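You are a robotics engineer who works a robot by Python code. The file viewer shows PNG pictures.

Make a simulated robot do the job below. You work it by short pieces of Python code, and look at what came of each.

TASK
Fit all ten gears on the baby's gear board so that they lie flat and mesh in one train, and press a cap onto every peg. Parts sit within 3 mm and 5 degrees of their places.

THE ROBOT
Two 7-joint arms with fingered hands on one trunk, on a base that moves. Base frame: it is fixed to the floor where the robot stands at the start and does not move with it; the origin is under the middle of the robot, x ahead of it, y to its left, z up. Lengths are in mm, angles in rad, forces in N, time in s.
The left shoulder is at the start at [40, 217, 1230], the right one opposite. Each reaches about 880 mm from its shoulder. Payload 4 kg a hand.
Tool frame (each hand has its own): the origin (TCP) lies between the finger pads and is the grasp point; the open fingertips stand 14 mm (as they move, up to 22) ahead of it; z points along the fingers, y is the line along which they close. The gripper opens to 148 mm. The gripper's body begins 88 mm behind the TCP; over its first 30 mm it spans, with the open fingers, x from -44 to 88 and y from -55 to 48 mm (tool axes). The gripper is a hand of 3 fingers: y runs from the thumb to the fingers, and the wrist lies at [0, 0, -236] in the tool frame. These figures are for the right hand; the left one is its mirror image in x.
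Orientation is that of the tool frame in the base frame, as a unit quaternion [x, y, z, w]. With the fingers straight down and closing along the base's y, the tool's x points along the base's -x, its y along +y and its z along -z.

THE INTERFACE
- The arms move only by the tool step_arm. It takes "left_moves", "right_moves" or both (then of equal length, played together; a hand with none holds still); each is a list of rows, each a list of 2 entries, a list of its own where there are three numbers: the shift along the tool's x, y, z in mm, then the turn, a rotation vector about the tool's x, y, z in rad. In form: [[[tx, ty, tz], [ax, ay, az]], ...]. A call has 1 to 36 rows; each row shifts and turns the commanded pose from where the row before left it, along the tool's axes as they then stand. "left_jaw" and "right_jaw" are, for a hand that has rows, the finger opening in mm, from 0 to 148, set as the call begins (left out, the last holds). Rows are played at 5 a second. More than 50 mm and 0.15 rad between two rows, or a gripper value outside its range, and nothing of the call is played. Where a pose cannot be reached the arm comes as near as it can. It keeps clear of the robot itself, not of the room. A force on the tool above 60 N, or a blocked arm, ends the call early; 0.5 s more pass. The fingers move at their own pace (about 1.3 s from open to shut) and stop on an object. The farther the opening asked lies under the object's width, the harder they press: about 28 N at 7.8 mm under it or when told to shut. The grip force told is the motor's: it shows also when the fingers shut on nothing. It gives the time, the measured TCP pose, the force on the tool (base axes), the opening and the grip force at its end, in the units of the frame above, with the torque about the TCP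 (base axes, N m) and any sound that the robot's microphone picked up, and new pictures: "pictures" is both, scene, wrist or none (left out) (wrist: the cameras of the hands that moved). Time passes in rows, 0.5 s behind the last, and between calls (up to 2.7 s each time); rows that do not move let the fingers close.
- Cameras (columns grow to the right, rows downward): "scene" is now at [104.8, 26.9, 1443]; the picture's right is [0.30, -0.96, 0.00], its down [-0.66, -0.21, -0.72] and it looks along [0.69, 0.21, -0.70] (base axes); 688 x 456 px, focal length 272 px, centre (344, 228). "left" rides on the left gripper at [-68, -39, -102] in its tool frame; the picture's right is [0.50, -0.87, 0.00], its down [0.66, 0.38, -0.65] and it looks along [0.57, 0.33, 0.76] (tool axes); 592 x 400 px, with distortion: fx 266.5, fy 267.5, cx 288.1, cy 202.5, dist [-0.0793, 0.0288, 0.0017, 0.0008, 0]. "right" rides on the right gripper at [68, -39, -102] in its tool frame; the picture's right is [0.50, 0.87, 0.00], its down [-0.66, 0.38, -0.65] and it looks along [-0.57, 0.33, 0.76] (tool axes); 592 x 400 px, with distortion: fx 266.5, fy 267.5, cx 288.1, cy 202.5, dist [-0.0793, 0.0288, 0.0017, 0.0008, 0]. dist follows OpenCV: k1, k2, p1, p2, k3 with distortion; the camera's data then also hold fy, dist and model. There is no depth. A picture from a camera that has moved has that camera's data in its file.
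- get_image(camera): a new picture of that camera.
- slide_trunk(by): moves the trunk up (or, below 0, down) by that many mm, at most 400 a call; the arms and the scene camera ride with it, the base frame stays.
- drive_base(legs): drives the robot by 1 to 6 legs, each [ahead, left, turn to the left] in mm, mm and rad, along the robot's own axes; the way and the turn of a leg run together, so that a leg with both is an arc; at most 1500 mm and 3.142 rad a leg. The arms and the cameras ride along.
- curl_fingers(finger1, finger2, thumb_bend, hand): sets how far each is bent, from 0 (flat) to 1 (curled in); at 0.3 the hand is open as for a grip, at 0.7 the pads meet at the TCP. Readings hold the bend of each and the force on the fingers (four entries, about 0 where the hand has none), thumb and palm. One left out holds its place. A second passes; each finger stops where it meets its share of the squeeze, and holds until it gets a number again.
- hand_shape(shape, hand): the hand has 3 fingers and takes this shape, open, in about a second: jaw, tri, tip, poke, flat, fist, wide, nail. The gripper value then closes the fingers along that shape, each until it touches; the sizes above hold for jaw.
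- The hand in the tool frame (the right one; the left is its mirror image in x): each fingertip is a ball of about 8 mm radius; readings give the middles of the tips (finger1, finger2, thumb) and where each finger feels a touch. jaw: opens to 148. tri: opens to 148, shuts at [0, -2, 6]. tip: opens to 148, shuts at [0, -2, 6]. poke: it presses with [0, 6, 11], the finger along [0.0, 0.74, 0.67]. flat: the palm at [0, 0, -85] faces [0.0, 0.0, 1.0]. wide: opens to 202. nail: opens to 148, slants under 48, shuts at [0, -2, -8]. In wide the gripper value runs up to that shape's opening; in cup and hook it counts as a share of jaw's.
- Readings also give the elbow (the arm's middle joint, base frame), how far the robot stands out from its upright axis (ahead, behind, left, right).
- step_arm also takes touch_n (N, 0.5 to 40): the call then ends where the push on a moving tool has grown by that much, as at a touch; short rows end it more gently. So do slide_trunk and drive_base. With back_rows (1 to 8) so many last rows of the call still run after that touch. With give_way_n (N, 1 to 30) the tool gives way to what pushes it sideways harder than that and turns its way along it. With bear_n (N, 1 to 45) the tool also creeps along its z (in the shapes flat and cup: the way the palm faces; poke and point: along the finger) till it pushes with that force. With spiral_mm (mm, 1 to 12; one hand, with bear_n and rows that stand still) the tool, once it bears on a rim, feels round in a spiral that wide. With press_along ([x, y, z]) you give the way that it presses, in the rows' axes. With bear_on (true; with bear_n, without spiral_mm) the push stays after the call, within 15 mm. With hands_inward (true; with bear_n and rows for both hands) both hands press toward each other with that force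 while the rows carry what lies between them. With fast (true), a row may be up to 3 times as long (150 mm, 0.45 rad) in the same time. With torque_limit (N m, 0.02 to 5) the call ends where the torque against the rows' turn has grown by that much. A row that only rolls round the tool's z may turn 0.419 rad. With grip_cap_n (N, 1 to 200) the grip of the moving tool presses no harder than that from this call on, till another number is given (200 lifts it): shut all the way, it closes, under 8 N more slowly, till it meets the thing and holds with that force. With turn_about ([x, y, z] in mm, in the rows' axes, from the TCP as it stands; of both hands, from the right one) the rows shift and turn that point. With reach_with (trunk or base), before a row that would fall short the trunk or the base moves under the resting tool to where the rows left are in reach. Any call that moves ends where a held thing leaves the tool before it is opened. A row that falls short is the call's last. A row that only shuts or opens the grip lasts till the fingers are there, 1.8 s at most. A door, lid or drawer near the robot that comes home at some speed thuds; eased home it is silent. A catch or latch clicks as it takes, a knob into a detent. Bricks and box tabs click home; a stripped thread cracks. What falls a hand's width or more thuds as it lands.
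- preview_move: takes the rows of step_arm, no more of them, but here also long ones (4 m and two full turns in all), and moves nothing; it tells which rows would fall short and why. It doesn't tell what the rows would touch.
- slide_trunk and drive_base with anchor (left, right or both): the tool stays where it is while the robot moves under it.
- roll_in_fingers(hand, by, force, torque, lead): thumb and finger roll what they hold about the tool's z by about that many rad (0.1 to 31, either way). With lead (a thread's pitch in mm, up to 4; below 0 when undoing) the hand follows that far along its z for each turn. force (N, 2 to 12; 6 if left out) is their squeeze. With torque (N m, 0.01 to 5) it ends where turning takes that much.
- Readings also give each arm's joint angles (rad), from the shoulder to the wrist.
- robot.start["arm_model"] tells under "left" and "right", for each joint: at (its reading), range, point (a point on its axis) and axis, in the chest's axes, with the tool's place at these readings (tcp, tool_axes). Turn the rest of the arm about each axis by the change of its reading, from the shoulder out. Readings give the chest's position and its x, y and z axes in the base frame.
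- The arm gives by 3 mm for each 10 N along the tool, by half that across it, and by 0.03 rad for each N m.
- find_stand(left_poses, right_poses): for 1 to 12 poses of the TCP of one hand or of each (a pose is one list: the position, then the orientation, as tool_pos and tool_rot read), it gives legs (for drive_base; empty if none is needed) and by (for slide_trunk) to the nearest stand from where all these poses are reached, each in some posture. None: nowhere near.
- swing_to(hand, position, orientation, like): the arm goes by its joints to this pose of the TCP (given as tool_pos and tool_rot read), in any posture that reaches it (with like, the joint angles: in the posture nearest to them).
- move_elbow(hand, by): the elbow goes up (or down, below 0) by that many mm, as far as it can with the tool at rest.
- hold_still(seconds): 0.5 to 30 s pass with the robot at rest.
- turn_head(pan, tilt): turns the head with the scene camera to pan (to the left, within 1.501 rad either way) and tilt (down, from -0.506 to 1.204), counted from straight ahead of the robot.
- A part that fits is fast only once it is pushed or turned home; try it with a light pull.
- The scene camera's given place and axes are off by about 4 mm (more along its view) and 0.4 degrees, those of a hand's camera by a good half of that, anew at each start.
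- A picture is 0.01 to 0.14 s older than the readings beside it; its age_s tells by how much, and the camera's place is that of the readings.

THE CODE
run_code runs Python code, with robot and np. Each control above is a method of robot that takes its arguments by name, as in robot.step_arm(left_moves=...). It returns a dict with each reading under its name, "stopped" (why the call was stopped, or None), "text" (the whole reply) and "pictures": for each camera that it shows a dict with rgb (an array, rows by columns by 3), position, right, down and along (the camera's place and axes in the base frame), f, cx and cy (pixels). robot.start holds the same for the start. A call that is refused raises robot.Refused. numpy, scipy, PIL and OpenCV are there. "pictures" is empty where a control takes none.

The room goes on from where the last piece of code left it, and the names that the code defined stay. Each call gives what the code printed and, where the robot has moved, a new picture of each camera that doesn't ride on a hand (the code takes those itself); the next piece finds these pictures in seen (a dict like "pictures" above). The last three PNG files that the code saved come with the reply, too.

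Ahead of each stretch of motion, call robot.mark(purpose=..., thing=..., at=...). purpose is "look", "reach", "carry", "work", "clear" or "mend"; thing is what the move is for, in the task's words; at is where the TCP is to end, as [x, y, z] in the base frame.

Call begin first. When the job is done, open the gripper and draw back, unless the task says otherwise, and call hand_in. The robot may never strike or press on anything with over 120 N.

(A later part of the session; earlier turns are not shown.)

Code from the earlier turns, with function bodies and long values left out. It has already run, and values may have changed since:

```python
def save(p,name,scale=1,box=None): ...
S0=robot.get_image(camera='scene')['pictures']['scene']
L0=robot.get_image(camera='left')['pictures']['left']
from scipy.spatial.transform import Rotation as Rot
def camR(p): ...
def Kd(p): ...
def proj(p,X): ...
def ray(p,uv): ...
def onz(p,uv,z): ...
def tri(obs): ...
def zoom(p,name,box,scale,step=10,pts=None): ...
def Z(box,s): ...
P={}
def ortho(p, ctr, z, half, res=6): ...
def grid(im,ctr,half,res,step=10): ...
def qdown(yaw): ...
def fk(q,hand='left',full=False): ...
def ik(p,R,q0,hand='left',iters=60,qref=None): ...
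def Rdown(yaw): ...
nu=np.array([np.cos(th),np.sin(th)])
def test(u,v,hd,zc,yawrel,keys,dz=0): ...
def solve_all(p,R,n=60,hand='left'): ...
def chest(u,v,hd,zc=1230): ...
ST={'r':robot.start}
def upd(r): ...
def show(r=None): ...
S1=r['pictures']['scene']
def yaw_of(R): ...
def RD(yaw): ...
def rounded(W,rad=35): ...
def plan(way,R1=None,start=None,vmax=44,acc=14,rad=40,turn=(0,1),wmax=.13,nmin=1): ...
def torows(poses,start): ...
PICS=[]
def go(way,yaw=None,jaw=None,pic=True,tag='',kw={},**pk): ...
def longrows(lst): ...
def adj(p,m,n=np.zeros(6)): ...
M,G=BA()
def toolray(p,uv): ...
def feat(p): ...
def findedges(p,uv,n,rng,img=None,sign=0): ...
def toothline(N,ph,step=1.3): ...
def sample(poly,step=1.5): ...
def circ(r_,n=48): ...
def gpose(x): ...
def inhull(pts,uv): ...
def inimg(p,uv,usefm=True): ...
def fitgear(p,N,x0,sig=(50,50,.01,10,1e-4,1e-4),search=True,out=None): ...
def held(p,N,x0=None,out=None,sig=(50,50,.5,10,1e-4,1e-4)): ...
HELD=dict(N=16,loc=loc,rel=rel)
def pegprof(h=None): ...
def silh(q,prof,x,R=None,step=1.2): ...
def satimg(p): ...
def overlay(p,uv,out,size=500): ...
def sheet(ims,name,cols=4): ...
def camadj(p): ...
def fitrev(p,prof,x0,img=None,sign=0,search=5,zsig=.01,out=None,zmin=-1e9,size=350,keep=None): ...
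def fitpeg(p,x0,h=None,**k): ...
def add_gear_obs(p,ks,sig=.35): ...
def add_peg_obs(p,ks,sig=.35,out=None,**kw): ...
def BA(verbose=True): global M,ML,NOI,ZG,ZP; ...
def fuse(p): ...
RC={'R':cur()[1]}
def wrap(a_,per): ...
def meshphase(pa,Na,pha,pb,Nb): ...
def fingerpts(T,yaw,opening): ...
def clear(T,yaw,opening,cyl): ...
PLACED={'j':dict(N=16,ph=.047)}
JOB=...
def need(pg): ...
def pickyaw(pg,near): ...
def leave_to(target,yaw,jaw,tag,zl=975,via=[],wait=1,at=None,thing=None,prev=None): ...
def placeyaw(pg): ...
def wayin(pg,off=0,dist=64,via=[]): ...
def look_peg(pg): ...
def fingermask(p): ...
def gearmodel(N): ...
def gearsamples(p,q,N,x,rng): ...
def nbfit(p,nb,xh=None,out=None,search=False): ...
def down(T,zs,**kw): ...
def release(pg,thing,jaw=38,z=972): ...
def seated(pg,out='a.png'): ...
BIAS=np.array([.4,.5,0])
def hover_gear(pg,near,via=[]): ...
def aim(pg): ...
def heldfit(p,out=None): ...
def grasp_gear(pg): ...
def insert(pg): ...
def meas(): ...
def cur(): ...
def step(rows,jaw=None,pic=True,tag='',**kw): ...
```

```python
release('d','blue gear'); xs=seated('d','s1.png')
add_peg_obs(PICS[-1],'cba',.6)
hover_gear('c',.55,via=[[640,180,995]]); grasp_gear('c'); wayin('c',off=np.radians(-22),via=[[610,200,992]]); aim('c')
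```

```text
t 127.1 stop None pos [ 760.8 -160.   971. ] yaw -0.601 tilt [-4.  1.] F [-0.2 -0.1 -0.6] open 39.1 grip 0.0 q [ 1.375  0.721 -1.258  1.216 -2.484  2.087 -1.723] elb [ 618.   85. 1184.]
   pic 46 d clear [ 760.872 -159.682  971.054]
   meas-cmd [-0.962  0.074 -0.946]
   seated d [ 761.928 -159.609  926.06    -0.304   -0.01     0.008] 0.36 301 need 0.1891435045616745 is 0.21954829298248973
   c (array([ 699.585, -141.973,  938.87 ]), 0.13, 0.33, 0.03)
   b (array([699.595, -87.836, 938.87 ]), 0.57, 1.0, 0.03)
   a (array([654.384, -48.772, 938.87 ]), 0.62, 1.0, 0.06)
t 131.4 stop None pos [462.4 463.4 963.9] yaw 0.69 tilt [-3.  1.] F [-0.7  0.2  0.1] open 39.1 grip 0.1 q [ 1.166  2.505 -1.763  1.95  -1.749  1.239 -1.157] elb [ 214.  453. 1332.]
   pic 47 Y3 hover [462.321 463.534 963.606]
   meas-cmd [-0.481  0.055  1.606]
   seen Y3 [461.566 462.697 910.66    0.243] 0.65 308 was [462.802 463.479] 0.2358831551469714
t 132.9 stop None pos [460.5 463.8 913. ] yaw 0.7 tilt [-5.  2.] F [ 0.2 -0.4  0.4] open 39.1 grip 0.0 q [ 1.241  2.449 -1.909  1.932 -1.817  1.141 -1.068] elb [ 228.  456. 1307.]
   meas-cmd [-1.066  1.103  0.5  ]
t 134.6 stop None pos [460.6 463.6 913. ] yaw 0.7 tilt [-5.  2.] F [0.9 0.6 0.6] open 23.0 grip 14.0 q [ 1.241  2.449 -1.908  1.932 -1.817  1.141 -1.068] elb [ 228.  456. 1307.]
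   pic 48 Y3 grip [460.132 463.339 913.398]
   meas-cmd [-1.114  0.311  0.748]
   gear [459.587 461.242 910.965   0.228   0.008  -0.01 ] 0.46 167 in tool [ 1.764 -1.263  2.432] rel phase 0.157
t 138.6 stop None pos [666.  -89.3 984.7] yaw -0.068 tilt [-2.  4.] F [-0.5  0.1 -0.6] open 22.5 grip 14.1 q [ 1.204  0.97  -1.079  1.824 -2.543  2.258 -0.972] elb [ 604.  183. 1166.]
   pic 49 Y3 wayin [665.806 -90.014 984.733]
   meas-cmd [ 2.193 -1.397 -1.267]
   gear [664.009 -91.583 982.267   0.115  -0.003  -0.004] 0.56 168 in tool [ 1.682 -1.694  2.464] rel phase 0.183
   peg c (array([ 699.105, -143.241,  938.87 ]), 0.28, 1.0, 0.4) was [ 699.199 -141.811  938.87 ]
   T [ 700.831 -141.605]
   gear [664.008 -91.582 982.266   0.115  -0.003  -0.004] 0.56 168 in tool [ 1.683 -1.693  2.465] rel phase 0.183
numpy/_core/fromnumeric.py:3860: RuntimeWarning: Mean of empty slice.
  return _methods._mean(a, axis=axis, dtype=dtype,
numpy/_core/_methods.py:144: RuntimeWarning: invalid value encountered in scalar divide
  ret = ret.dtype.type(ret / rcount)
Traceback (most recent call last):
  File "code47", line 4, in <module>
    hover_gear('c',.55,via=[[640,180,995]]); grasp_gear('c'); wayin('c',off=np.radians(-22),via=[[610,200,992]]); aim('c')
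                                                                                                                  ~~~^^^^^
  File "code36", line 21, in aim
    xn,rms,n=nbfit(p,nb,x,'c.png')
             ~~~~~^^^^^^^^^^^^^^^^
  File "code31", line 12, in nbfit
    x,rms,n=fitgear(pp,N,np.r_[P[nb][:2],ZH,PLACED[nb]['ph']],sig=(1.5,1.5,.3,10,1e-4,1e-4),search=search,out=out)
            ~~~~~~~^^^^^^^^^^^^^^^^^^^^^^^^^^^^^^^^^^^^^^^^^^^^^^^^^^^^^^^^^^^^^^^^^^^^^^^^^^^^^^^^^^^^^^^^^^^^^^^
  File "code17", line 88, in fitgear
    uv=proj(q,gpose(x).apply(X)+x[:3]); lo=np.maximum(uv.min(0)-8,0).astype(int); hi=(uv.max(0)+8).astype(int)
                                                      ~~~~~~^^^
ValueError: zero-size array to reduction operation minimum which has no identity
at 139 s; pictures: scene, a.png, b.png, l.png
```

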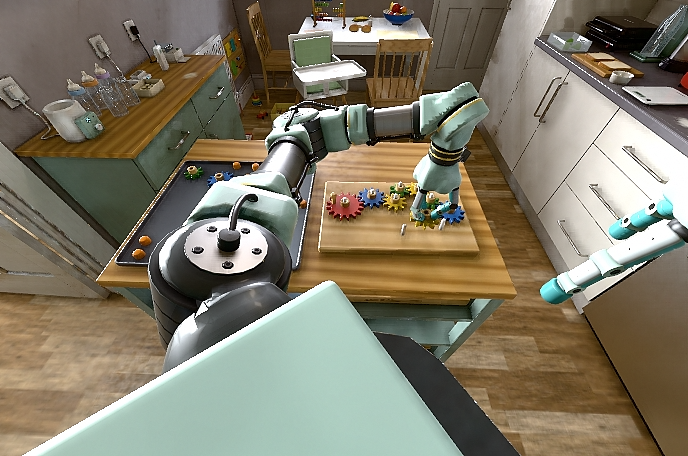

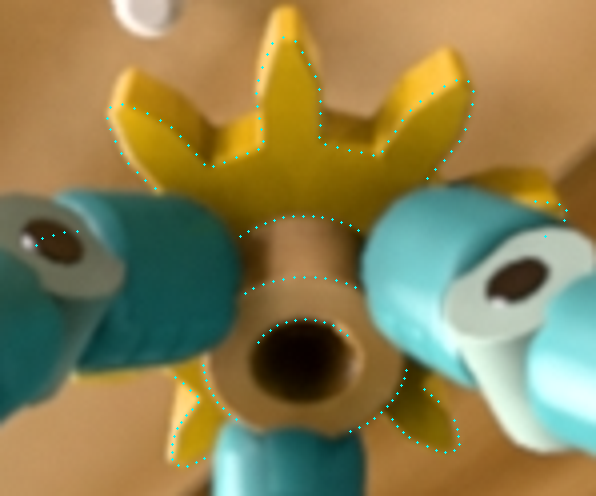

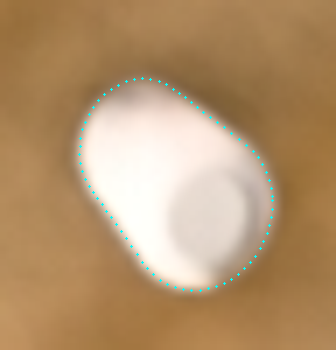

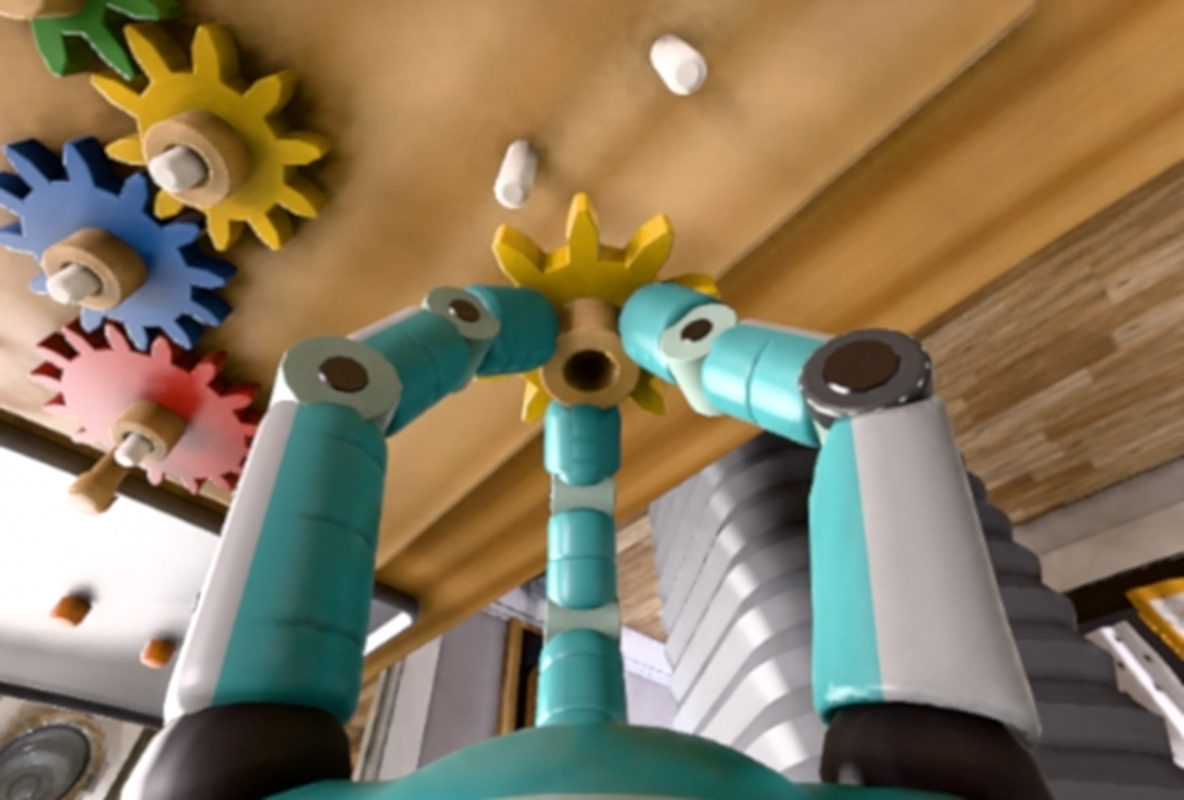

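```python
def aim(pg):
    p=PICS[-1]; x=heldfit(p); g,yp,nb=JOB[pg]
    try:
        xn,rms,n=nbfit(p,nb,x,'c.png')
        if n>60 and rms<.7 and abs(xn[3]-PLACED[nb]['ph'])<.06: PLACED[nb]['ph']=.5*xn[3]+.5*PLACED[nb]['ph']
    except ValueError: print('   nb not in view')
    pk=.5*HELD['pegseen'][:2]+.5*P[pg][:2]
    y=placeyaw(pg); bot=p['tR'].inv().apply(x[:3]+gpose(x).apply([0,0,-18. if HELD['N']>8 else -4.])-p['tp'])-BIAS
    HELD['T']=pk-RD(y).apply(bot)[:2]; HELD['y']=y; print('   T',HELD['T'],'yaw',y,'bot',bot)
aim('c'); x=insert('c')
```

```text
gear [664.008 -91.582 982.266   0.115  -0.003  -0.004] 0.56 168 in tool [ 1.683 -1.693  2.465] rel phase 0.183
   nb not in view
   T [ 700.554 -140.353] yaw -0.0993498384304876 bot [ 1.179 -2.301 20.465]
t 140.1 stop None pos [ 700.8 -140.1  971.2] yaw -0.096 tilt [-2. -2.] F [ 0.1  0.3 -0.1] open 22.1 grip 14.2 q [ 1.299  0.833 -1.194  1.573 -2.512  2.159 -1.033] elb [ 617.  128. 1168.]
   pic 50 Y3 over [ 701.26  -140.069  971.49 ]
   meas-cmd [0.707 0.284 0.851]
   yaw err -0.004 xy err [-0.212 -0.085]
t 143.7 stop None pos [ 700.8 -140.3  926.5] yaw -0.096 tilt [-0. -4.] F [ 0.4 -1.   5.1] open 23.9 grip 19.7 q [ 1.203  0.82  -1.182  1.553 -2.519  2.056 -0.995] elb [ 610.  128. 1147.]
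   pic 51 Y3 down [ 701.101 -140.768  926.99 ]
   meas-cmd [ 0.487 -0.264  0.821]
   gear [ 698.658 -141.704  924.572    0.072   -0.005    0.   ] 0.61 157 in tool [ 2.345 -1.158  2.418] rel phase 0.168
   hub top z 924.5723063003021 need ph 0.08319240654879323 is 0.07170042215723177 vs peg [ 0.549  0.055 -0.001]
at 144 s; pictures: scene, a.png, l.png
```

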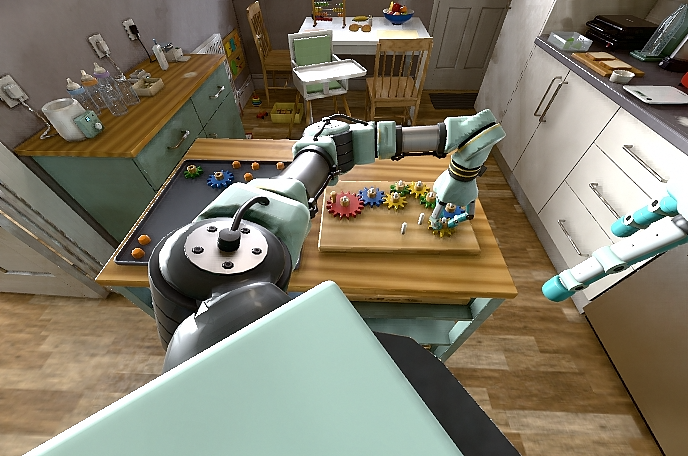

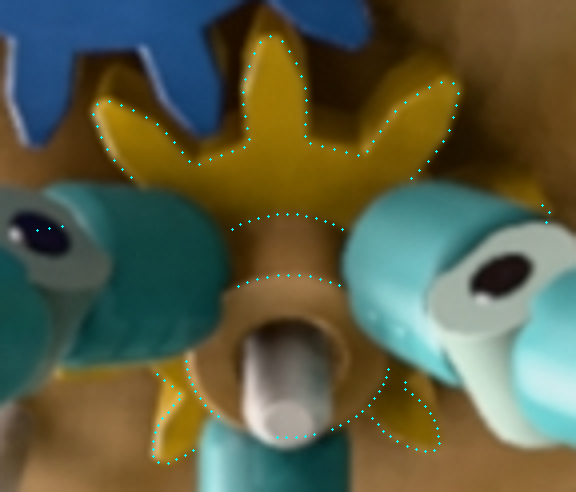

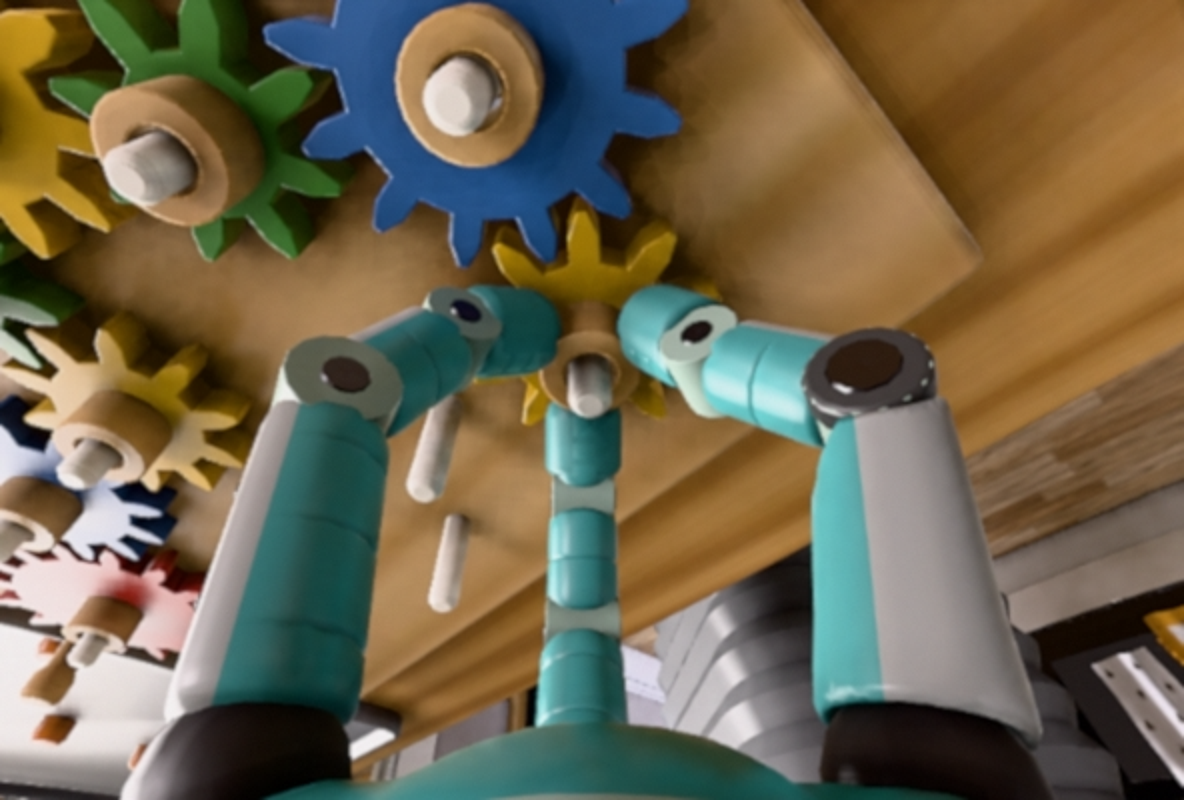

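```python
release('c','yellow gear',z=980); xs=seated('c','s1.png')
zoom(S0,'a.png',(170,280,520,410),4)
for nm,uv,z in (('right foot',(445,398),0),('left foot',(243,392),0)):
    X=onz(S0,uv,z)[0]; print(nm,X,X[:2]@nu)
```

```text
t 146.4 stop None pos [ 699.2 -139.5  980.7] yaw -0.096 tilt [-0. -2.] F [-0.4  0.1  0.6] open 38.6 grip 0.0 q [ 1.33   0.84  -1.218  1.581 -2.489  2.159 -1.025] elb [ 616.  132. 1174.]
   pic 52 c clear [ 699.343 -139.723  979.965]
   meas-cmd [-1.357  0.71  -0.035]
   seated c [ 698.526 -142.295  924.971    0.083   -0.008    0.013] 0.52 305 need 0.08319240654879323 is 0.08306709372157026
right foot [ 585.452 -314.965    0.   ] 488.9674692470526
left foot [330.859 592.482   0.   ] 467.5495946293772
at 146 s; pictures: scene, s1.png, l.png, a.png
```

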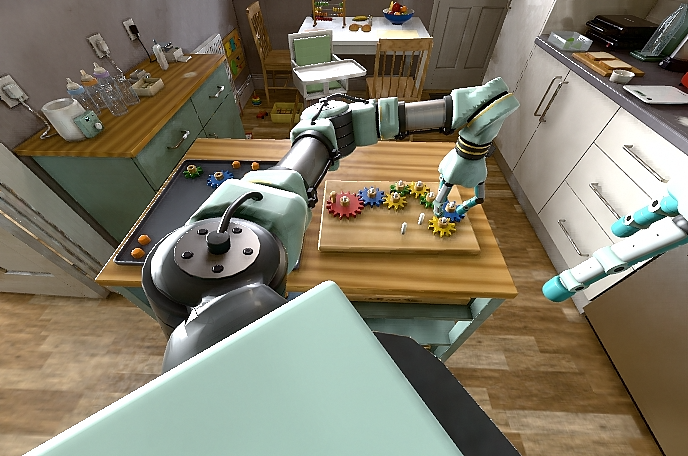

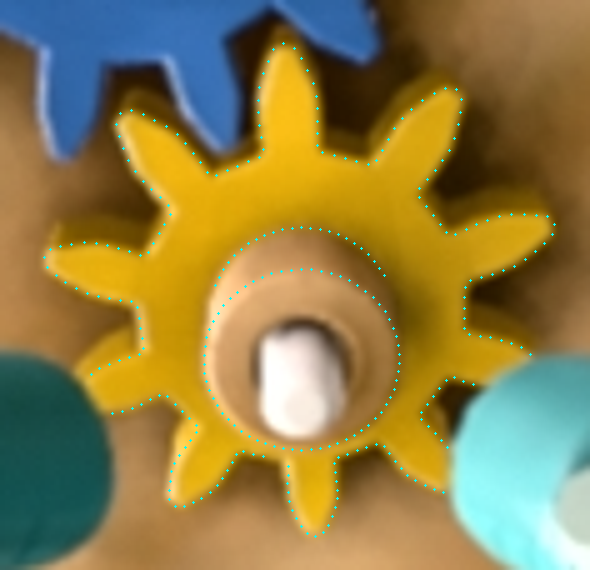

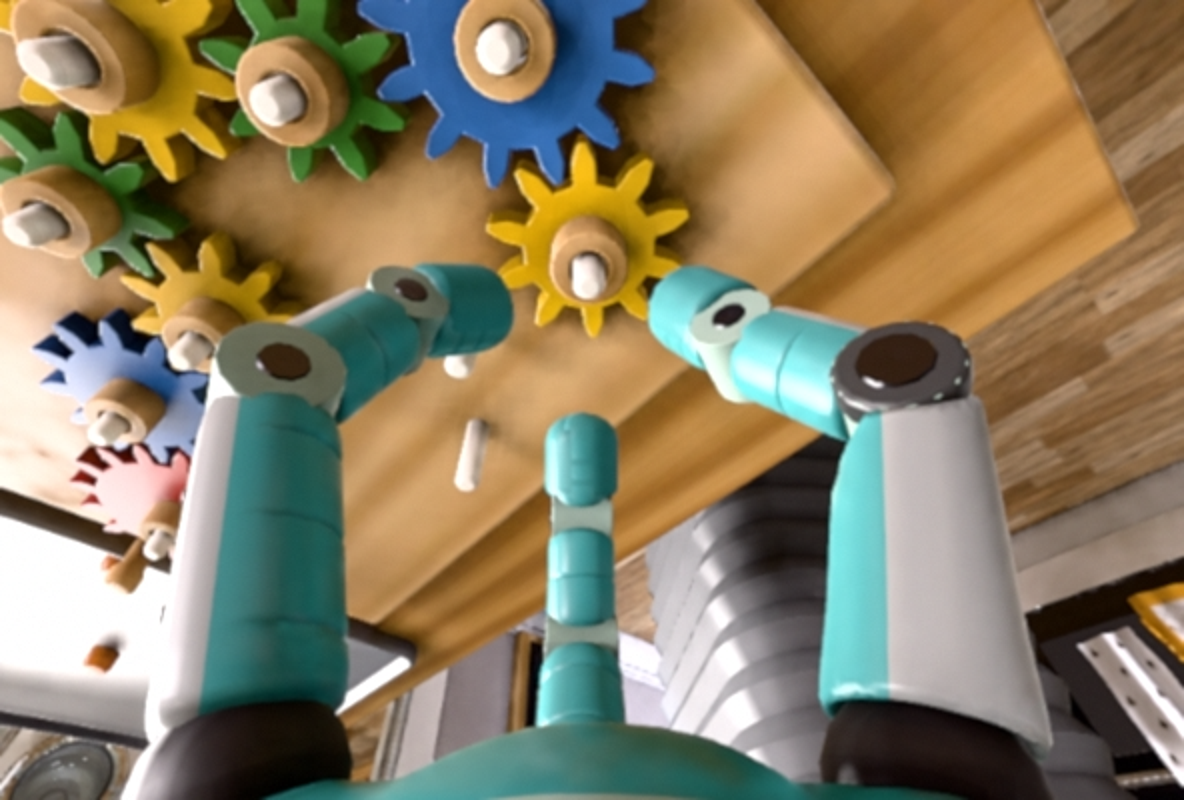

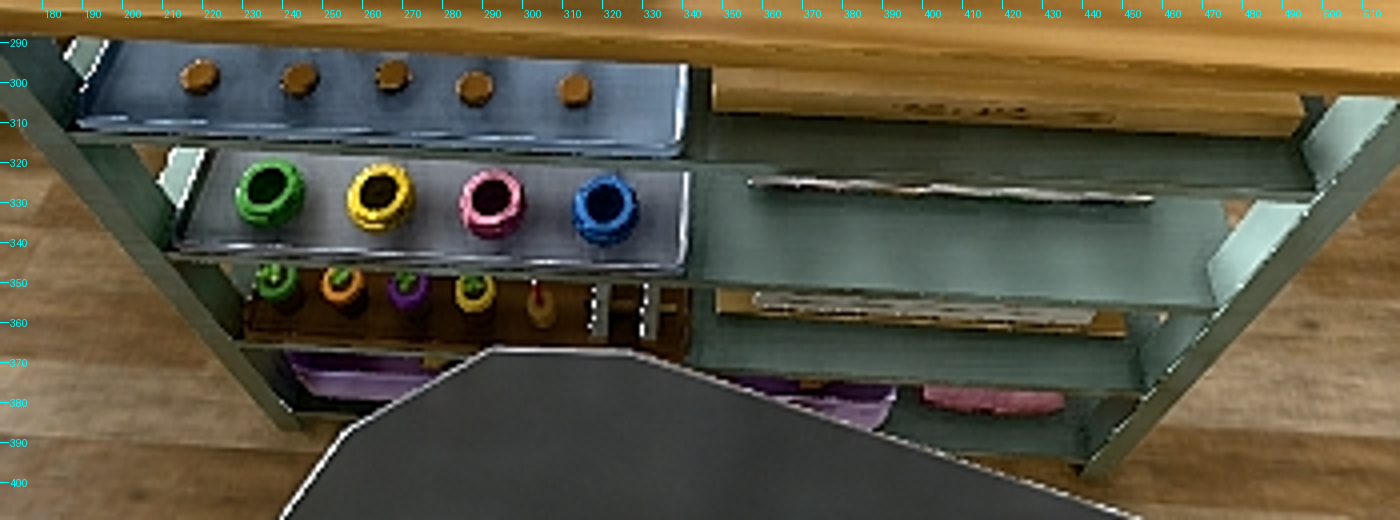

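```python
for z in (180,230,280): X=onz(L0,(763/2,68/2),z)[0]; print('corner at base',X,np.hypot(*X[:2]))
# top plate corners from scene views (body frame), before and after the head turn
zoom(S1,'a.png',(340,300,540,456),5)
S2=seen['scene']
for uv in ((292,367),(328,367.5),(255,387)):
    print(uv,[onz(S0,uv,z)[0].round() for z in (950,1000,1050,1100)])
Rb=Rot.from_euler('z',.694)
for uv in ((375,331),(410,336),(433,351)):
    print(uv,[Rb.apply(onz(S1,uv,z)[0]-[84,-36.8,0]).round() for z in (950,1000,1050,1100)])
# trunk outline in side views: azimuth of its silhouette from the left camera
save(PICS[49],'b.png',2)
for i,uv in ((49,(652/2,505/2)),(52,(650/2,548/2)),(19,(657/2,560/2))):
    p=PICS[i]; v=ray(p,uv)[0]; d=v[:2]/np.linalg.norm(v[:2]); o=p['position'][:2]-[84,-36.8]
    foot=o-(o@d)*d; print(i,'tangent distance',np.linalg.norm(foot),'towards az',np.degrees(np.arctan2(foot[1],foot[0])+.694),'z there',p['position'][2]+v[2]*(-(o@d))/np.linalg.norm(v[:2]))
```

```text
corner at base [139.779 117.461 180.   ] 182.57965170800742
corner at base [153.283 127.469 230.   ] 199.35915697097877
corner at base [166.787 137.477 280.   ] 216.14311984516502
(292, 367) [array([240., 161., 950.]), array([ 226.,  148., 1000.]), array([ 212.,  134., 1050.]), array([ 199.,  120., 1100.])]
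(328, 367.5) [array([257., 102., 950.]), array([ 242.,   95., 1000.]), array([ 226.,   87., 1050.]), array([ 211.,   79., 1100.])]
(255, 387) [array([194., 205., 950.]), array([ 185.,  187., 1000.]), array([ 176.,  169., 1050.]), array([ 167.,  151., 1100.])]
(375, 331) [array([218., 186., 950.]), array([ 203.,  173., 1000.]), array([ 188.,  161., 1050.]), array([ 173.,  149., 1100.])]
(410, 336) [array([264., 144., 950.]), array([ 244.,  136., 1000.]), array([ 224.,  128., 1050.]), array([ 205.,  120., 1100.])]
(433, 351) [array([279., 104., 950.]), array([ 257.,  100., 1000.]), array([ 236.,   96., 1050.]), array([ 215.,   92., 1100.])]
49 tangent distance 172.3056723129974 towards az 105.9490447791426 z there 594.5764526294824
52 tangent distance 167.10691968527647 towards az 103.53784517577563 z there 629.0845553573852
19 tangent distance 188.0842083230751 towards az 116.9578562555508 z there 661.9688971329854
at 146 s; pictures: a.png, b.png
```

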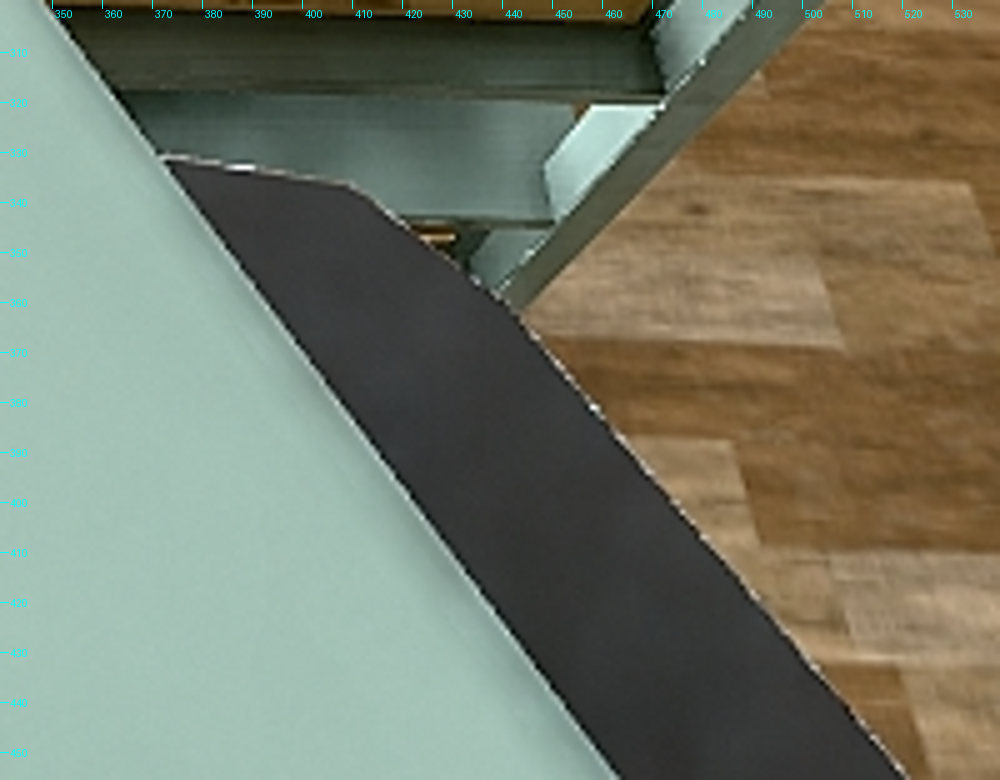

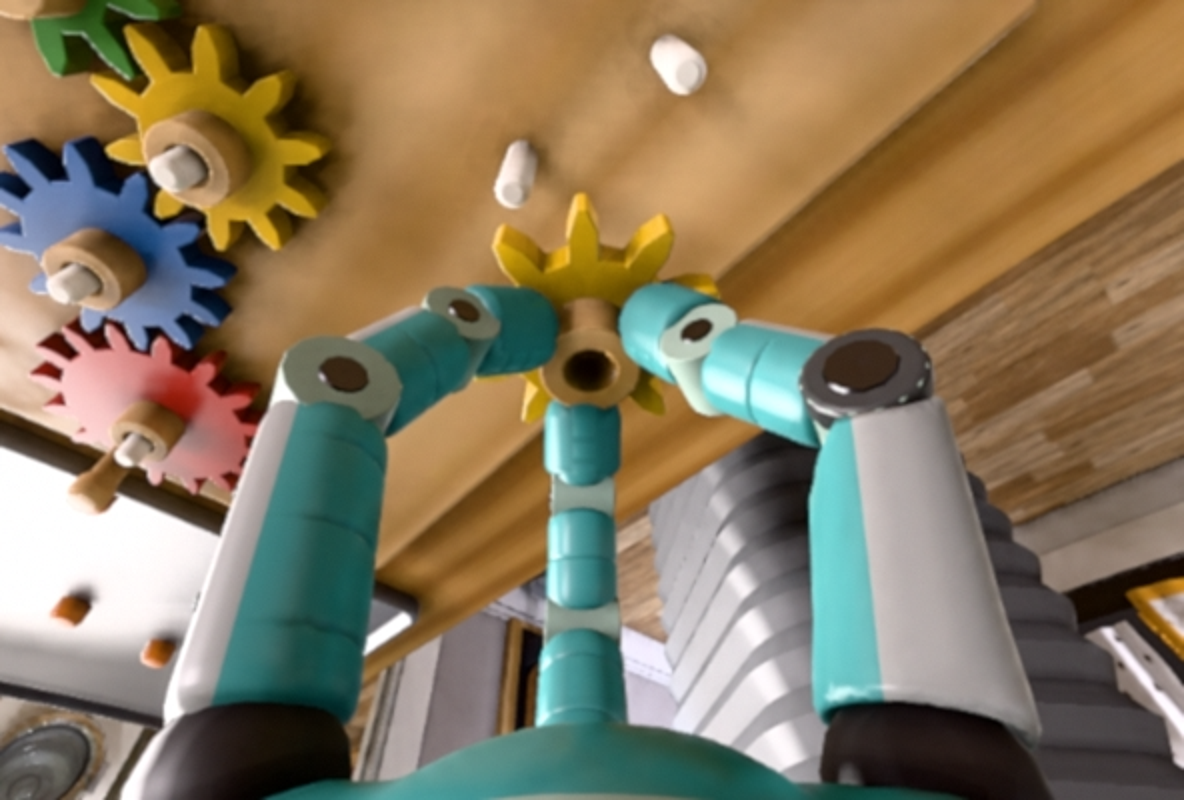

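```python
robot.mark(purpose='reach',thing='green gear',at=[733.,640.,912.])
r0=ST['r']; r=upd(robot.drive_base(legs=[[3,109,0]])); show(r); print(r['robot x, y, heading'],r['stopped'])
b0=np.array(r0['robot x, y, heading']); b1=np.array(r['robot x, y, heading']); dR=Rot.from_euler('z',b1[2]-b0[2])
pp_=dR.apply(RC['p']-np.r_[b0[:2],0])+np.r_[b1[:2],0]; print(pp_-r['left_tool_pos'])
RC['p']=.6*pp_+.4*np.array(r['left_tool_pos']); RC['R']=dR*RC['R']; STAND=2
y=pickyaw('b',0.); print(y)
rows,_=plan([[760,300,995],[*G['G3'][:2],962],[*G['G3'][:2],912]],RD(y),rad=150); print(robot.preview_move(left_moves=rows)['text'])
```

```text
t 148.4 stop None pos [771.8 -58.5 980.7] yaw -0.096 tilt [0. 0.] F [ 0.2 -0.2  0.4] open 38.6 grip 0.1 q [ 1.33   0.838 -1.218  1.581 -2.489  2.161 -1.023] elb [ 686.  210. 1177.]
[160.3, 42.9, -0.696] None
[ 4.685 -3.252 -0.711]
-0.3784338702154839
every row is in reach
left fingertips at the last pose, as now bent (base frame): [[756.0, 646.0, 905.0], [712.0, 663.0, 906.0], [718.0, 617.0, 905.0]]
at 148 s; pictures: scene
```

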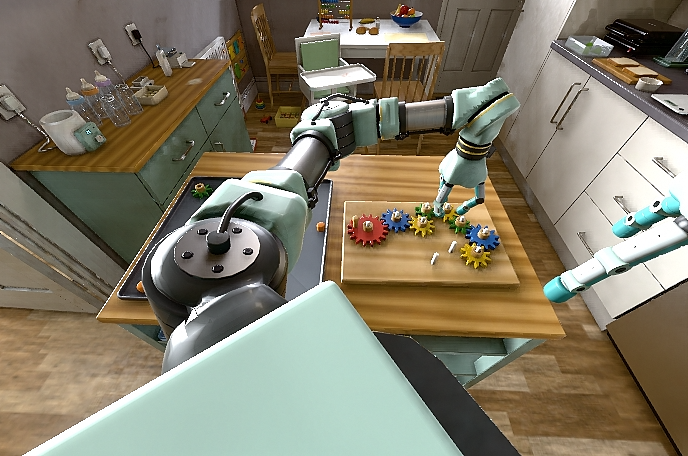

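```python
RC['p']=np.array(r['left_tool_pos'],float)+[.5,0,0]
L2=robot.get_image(camera='left')['pictures']['left']; L2.update(tp=np.array(r['left_tool_pos'],float),tR=Rot.from_quat(r['left_tool_rot']),tips=np.array(r['left_fingertips']),tag='stand2',stand=2,t=r['time_s']); fuse(L2); PICS.append(L2)
save(L2,'c.png',2)
for k in 'jihgfedc':
    uv=proj(camadj(L2),P[k])
    if inimg(L2,uv)[0]:
        try: nbfit(L2,k)
        except ValueError: pass
hover_gear('b',.45,via=[[760,300,995]])
p=PICS[-1]; grid(ortho(camadj(p),G['G3'],899,70,6),G['G3'],70,6).save('b.png')
```

```text
nb j [707.4   120.983 926.498   0.059] 0.42 335 was [706.93  120.904] 0.058
   nb i [759.608  57.48  926.1    -0.816] 0.75 148 was [759.877  55.858] -0.827
   nb h [758.42   -9.103 925.286   0.322] 0.36 171 was [759.404 -10.153] 0.324
   nb g [813.1   -14.849 925.232  -0.242] 0.56 211 was [813.361 -15.402] -0.234
   nb f [826.463 -67.768 925.502   0.644] 0.54 257 was [826.873 -67.61 ] 0.644
   nb e [ 788.382 -105.156  926.776   -0.223] 0.48 246 was [ 788.403 -105.393] -0.223
   nb d [ 761.617 -159.976  926.444   -0.305] 0.42 292 was [ 762.514 -159.391] -0.304
t 152.6 stop None pos [728.7 640.4 960.6] yaw 0.411 tilt [ 2. -8.] F [-0.6  0.5  0.6] open 38.6 grip 0.0 q [ 1.138  1.918 -1.672  0.895 -1.557  1.515 -2.007] elb [ 485.  509. 1268.]
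   pic 54 G3 hover [728.639 640.142 961.138]
   meas-cmd [-4.841 -0.02  -0.862]
   seen G3 [732.457 640.409 910.66    0.475] 0.52 249 was [733.48  640.162] 0.47121824316817507
at 153 s; pictures: scene, a.png, l.png, b.png
```

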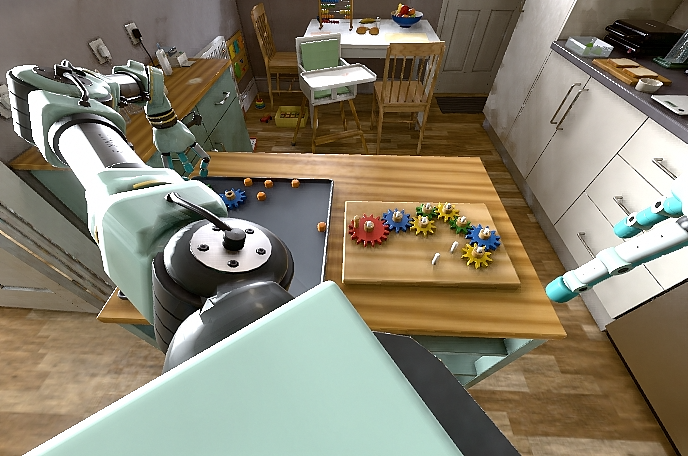

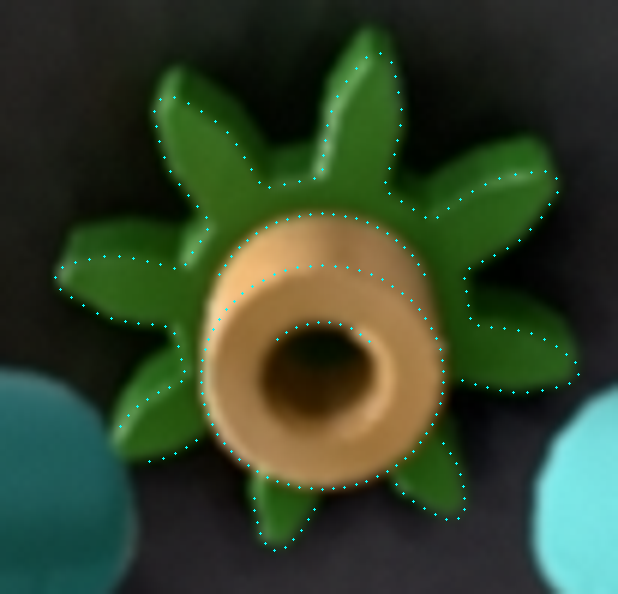

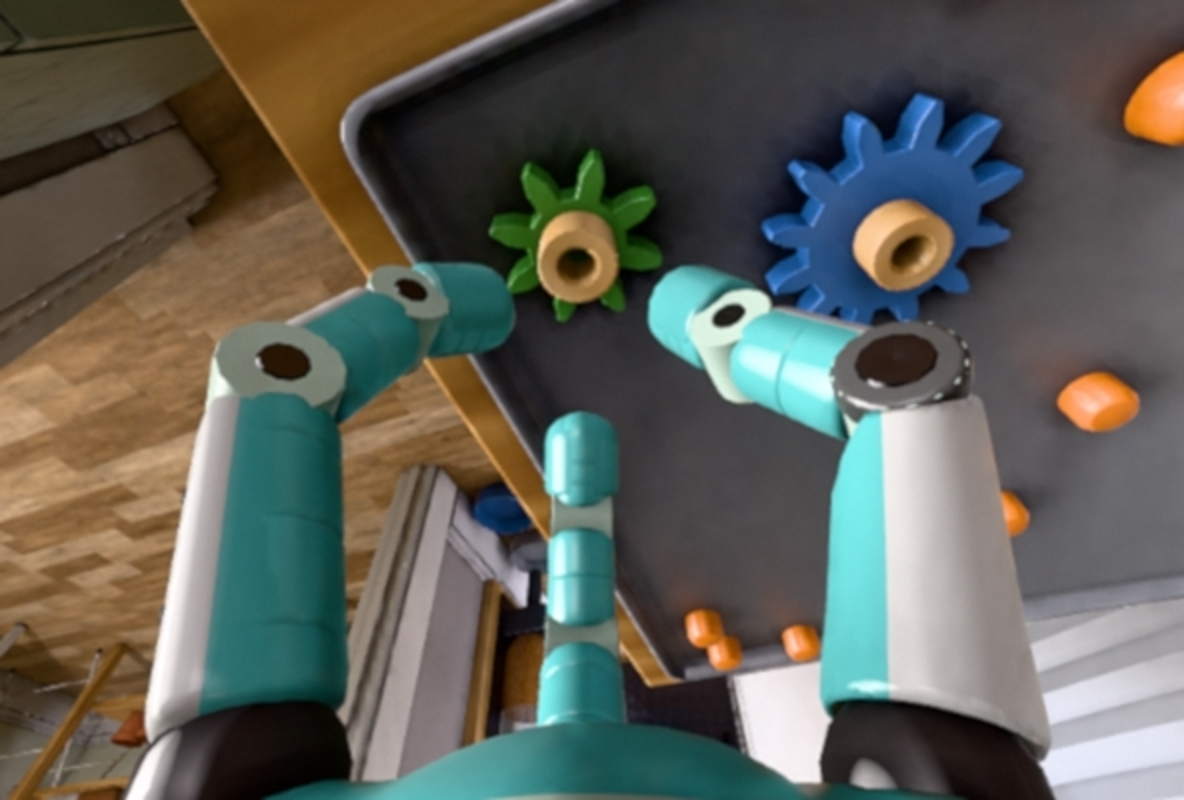

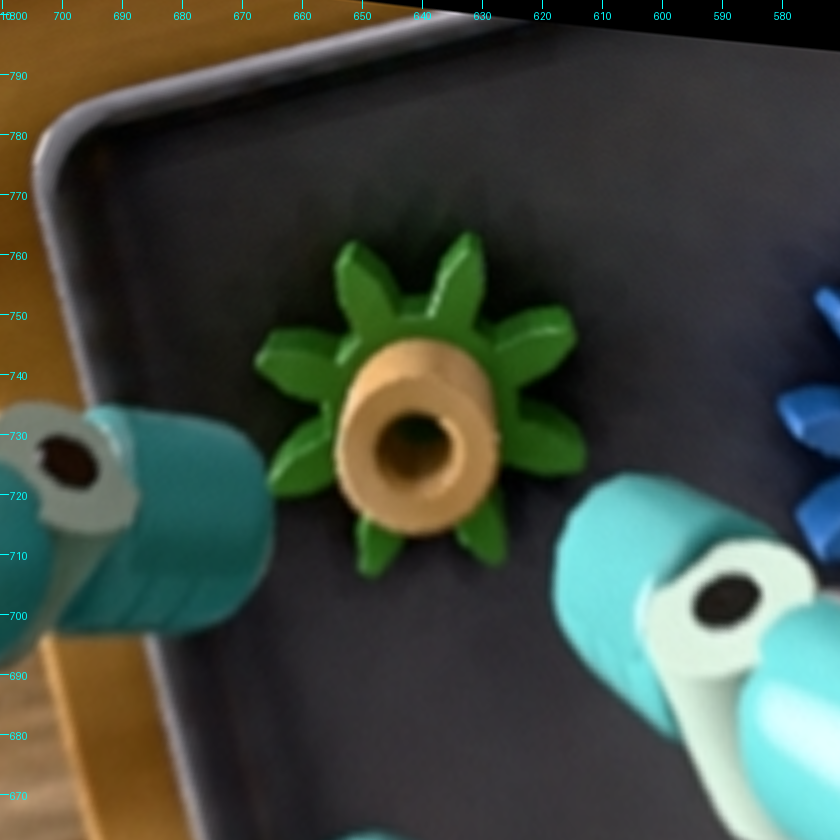

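```python
RC['p']=meas()+[1.,0,.5]; RC['R']=RC['R']*Rot.from_rotvec([0,0,-.6*(yaw_of(PICS[-1]['tR'])-yaw_of(RC['R']))])
grasp_gear('b'); wayin('b',off=0,dist=60,via=[[735,300,995]]); aim('b')
```

```text
t 154.0 stop None pos [731.8 641.3 912.9] yaw 0.409 tilt [ 1. -6.] F [0.  0.7 0.4] open 38.6 grip 0.0 q [ 1.253  1.847 -1.909  0.824 -1.426  1.389 -2.009] elb [ 501.  502. 1244.]
   meas-cmd [-0.657  0.891  0.4  ]
t 155.7 stop None pos [731.9 641.2 913. ] yaw 0.409 tilt [ 3. -4.] F [0.1 0.  0.1] open 21.3 grip 19.9 q [ 1.253  1.847 -1.909  0.824 -1.426  1.389 -2.009] elb [ 504.  501. 1242.]
   pic 55 G3 grip [732.361 641.318 912.855]
   meas-cmd [0.101 0.641 0.235]
   gear [729.8   643.101 910.773   0.529  -0.005  -0.025] 0.49 109 in tool [1.645 2.665 2.067] rel phase 0.121
t 160.1 stop None pos [698.9 -28.5 985.8] yaw -1.011 tilt [0. 4.] F [-0.7 -0.2 -0.9] open 21.3 grip 19.8 q [ 1.239  0.925 -1.126  1.925 -2.524  2.267 -1.766] elb [ 680.  244. 1167.]
   pic 56 G3 wayin [699.016 -29.003 986.059]
   meas-cmd [ 1.518 -1.013  0.059]
   gear [700.548 -26.41  983.976  -0.872  -0.016  -0.   ] 0.54 117 in tool [1.375 2.671 2.096] rel phase 0.138
   peg b (array([698.832, -87.608, 938.87 ]), 0.46, 1.0, 0.26) was [699.353 -87.961 938.87 ]
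   T [697.297 -89.872]
   gear [700.548 -26.41  983.975  -0.872  -0.016  -0.   ] 0.54 117 in tool [1.375 2.671 2.096] rel phase 0.138
   nb not in view
   T [697.732 -89.652] yaw -1.0337097062389837 bot [0.908 2.125 6.095]
at 160 s; pictures: scene, a.png, b.png, l.png
```

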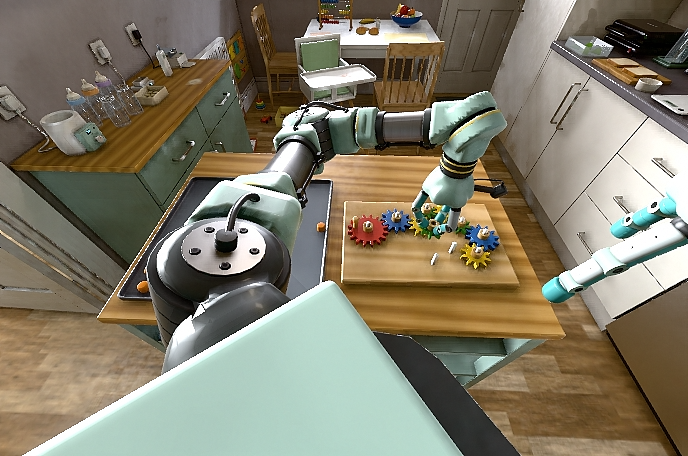

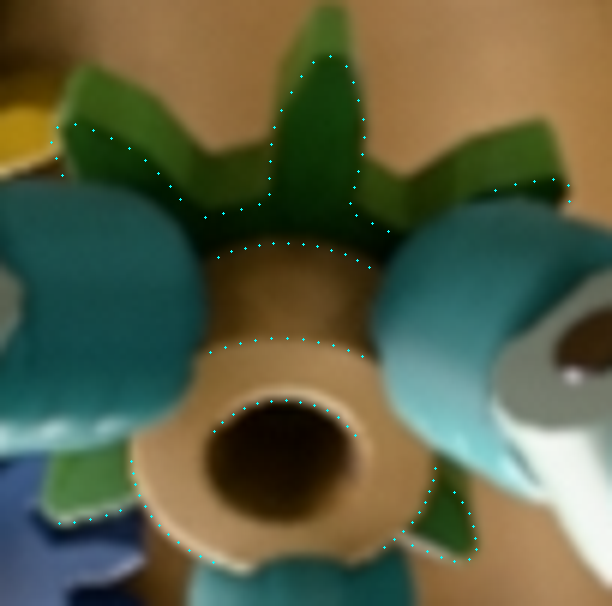

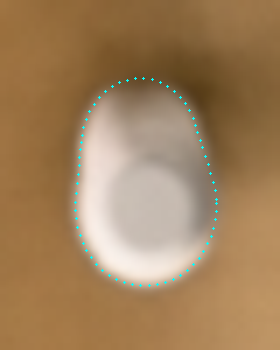

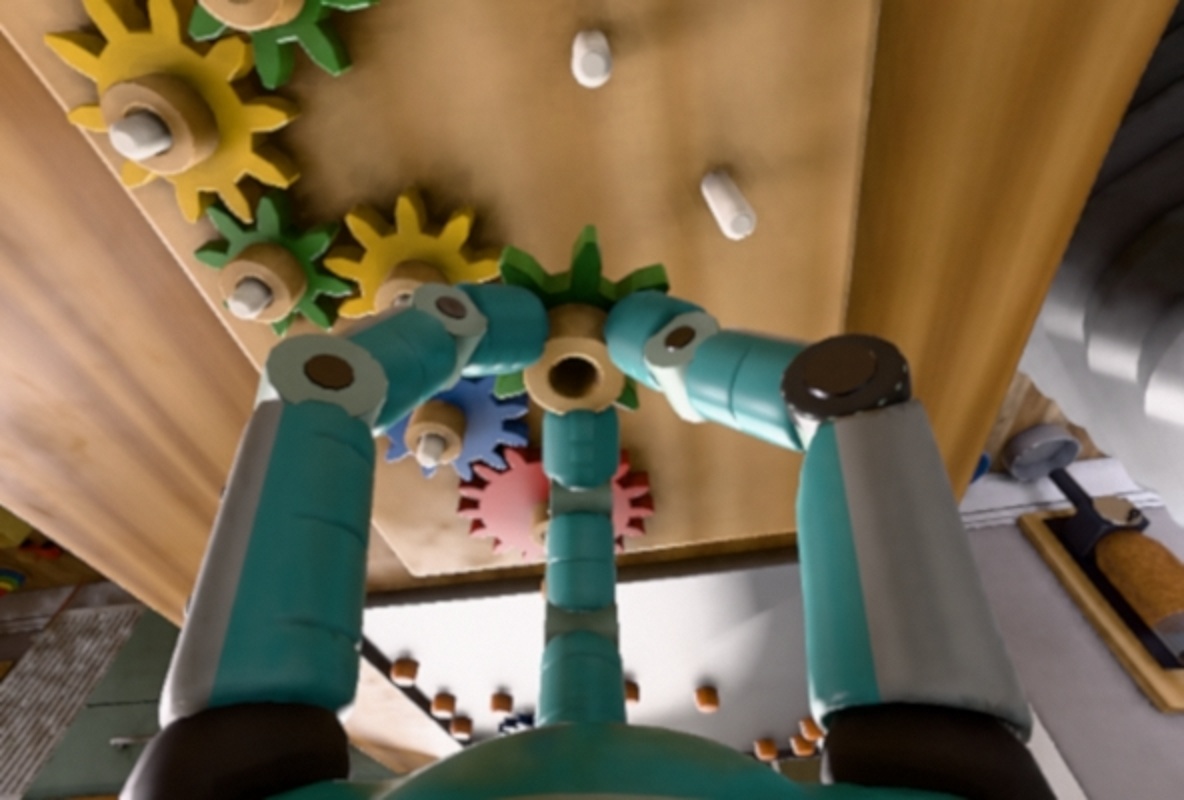

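```python
add_peg_obs(PICS[-1],'a',.4)
x=insert('b')
```

```text
a (array([653.286, -48.709, 938.87 ]), 0.44, 1.0, 0.28)
t 161.7 stop None pos [699.8 -89.1 968.1] yaw -1.036 tilt [-3. -1.] F [-0.8  0.4 -0.1] open 21.3 grip 20.3 q [ 1.278  0.775 -1.218  1.784 -2.513  2.18  -1.721] elb [ 686.  190. 1163.]
   pic 57 G3 over [699.339 -89.323 967.685]
   meas-cmd [ 1.607  0.329 -2.629]
   yaw err 0.002 xy err [-0.482 -0.099]
t 164.9 stop None pos [697.5 -89.4 927. ] yaw -1.036 tilt [-1. -2.] F [-0.8  1.2  6.8] open 20.8 grip 19.5 q [ 1.192  0.77  -1.223  1.768 -2.536  2.089 -1.686] elb [ 681.  192. 1139.]
   pic 58 G3 down [697.582 -89.07  927.049]
   meas-cmd [-0.03   0.402  0.695]
   gear [699.434 -85.997 924.958  -0.903  -0.018   0.002] 0.6 108 in tool [1.698 3.166 2.08 ] rel phase 0.131
   hub top z 924.9581916894994 need ph 0.675119188184226 is 0.6677377101040493 vs peg [ 1.647  1.073 -0.006]
at 165 s; pictures: scene, a.png, l.png
```

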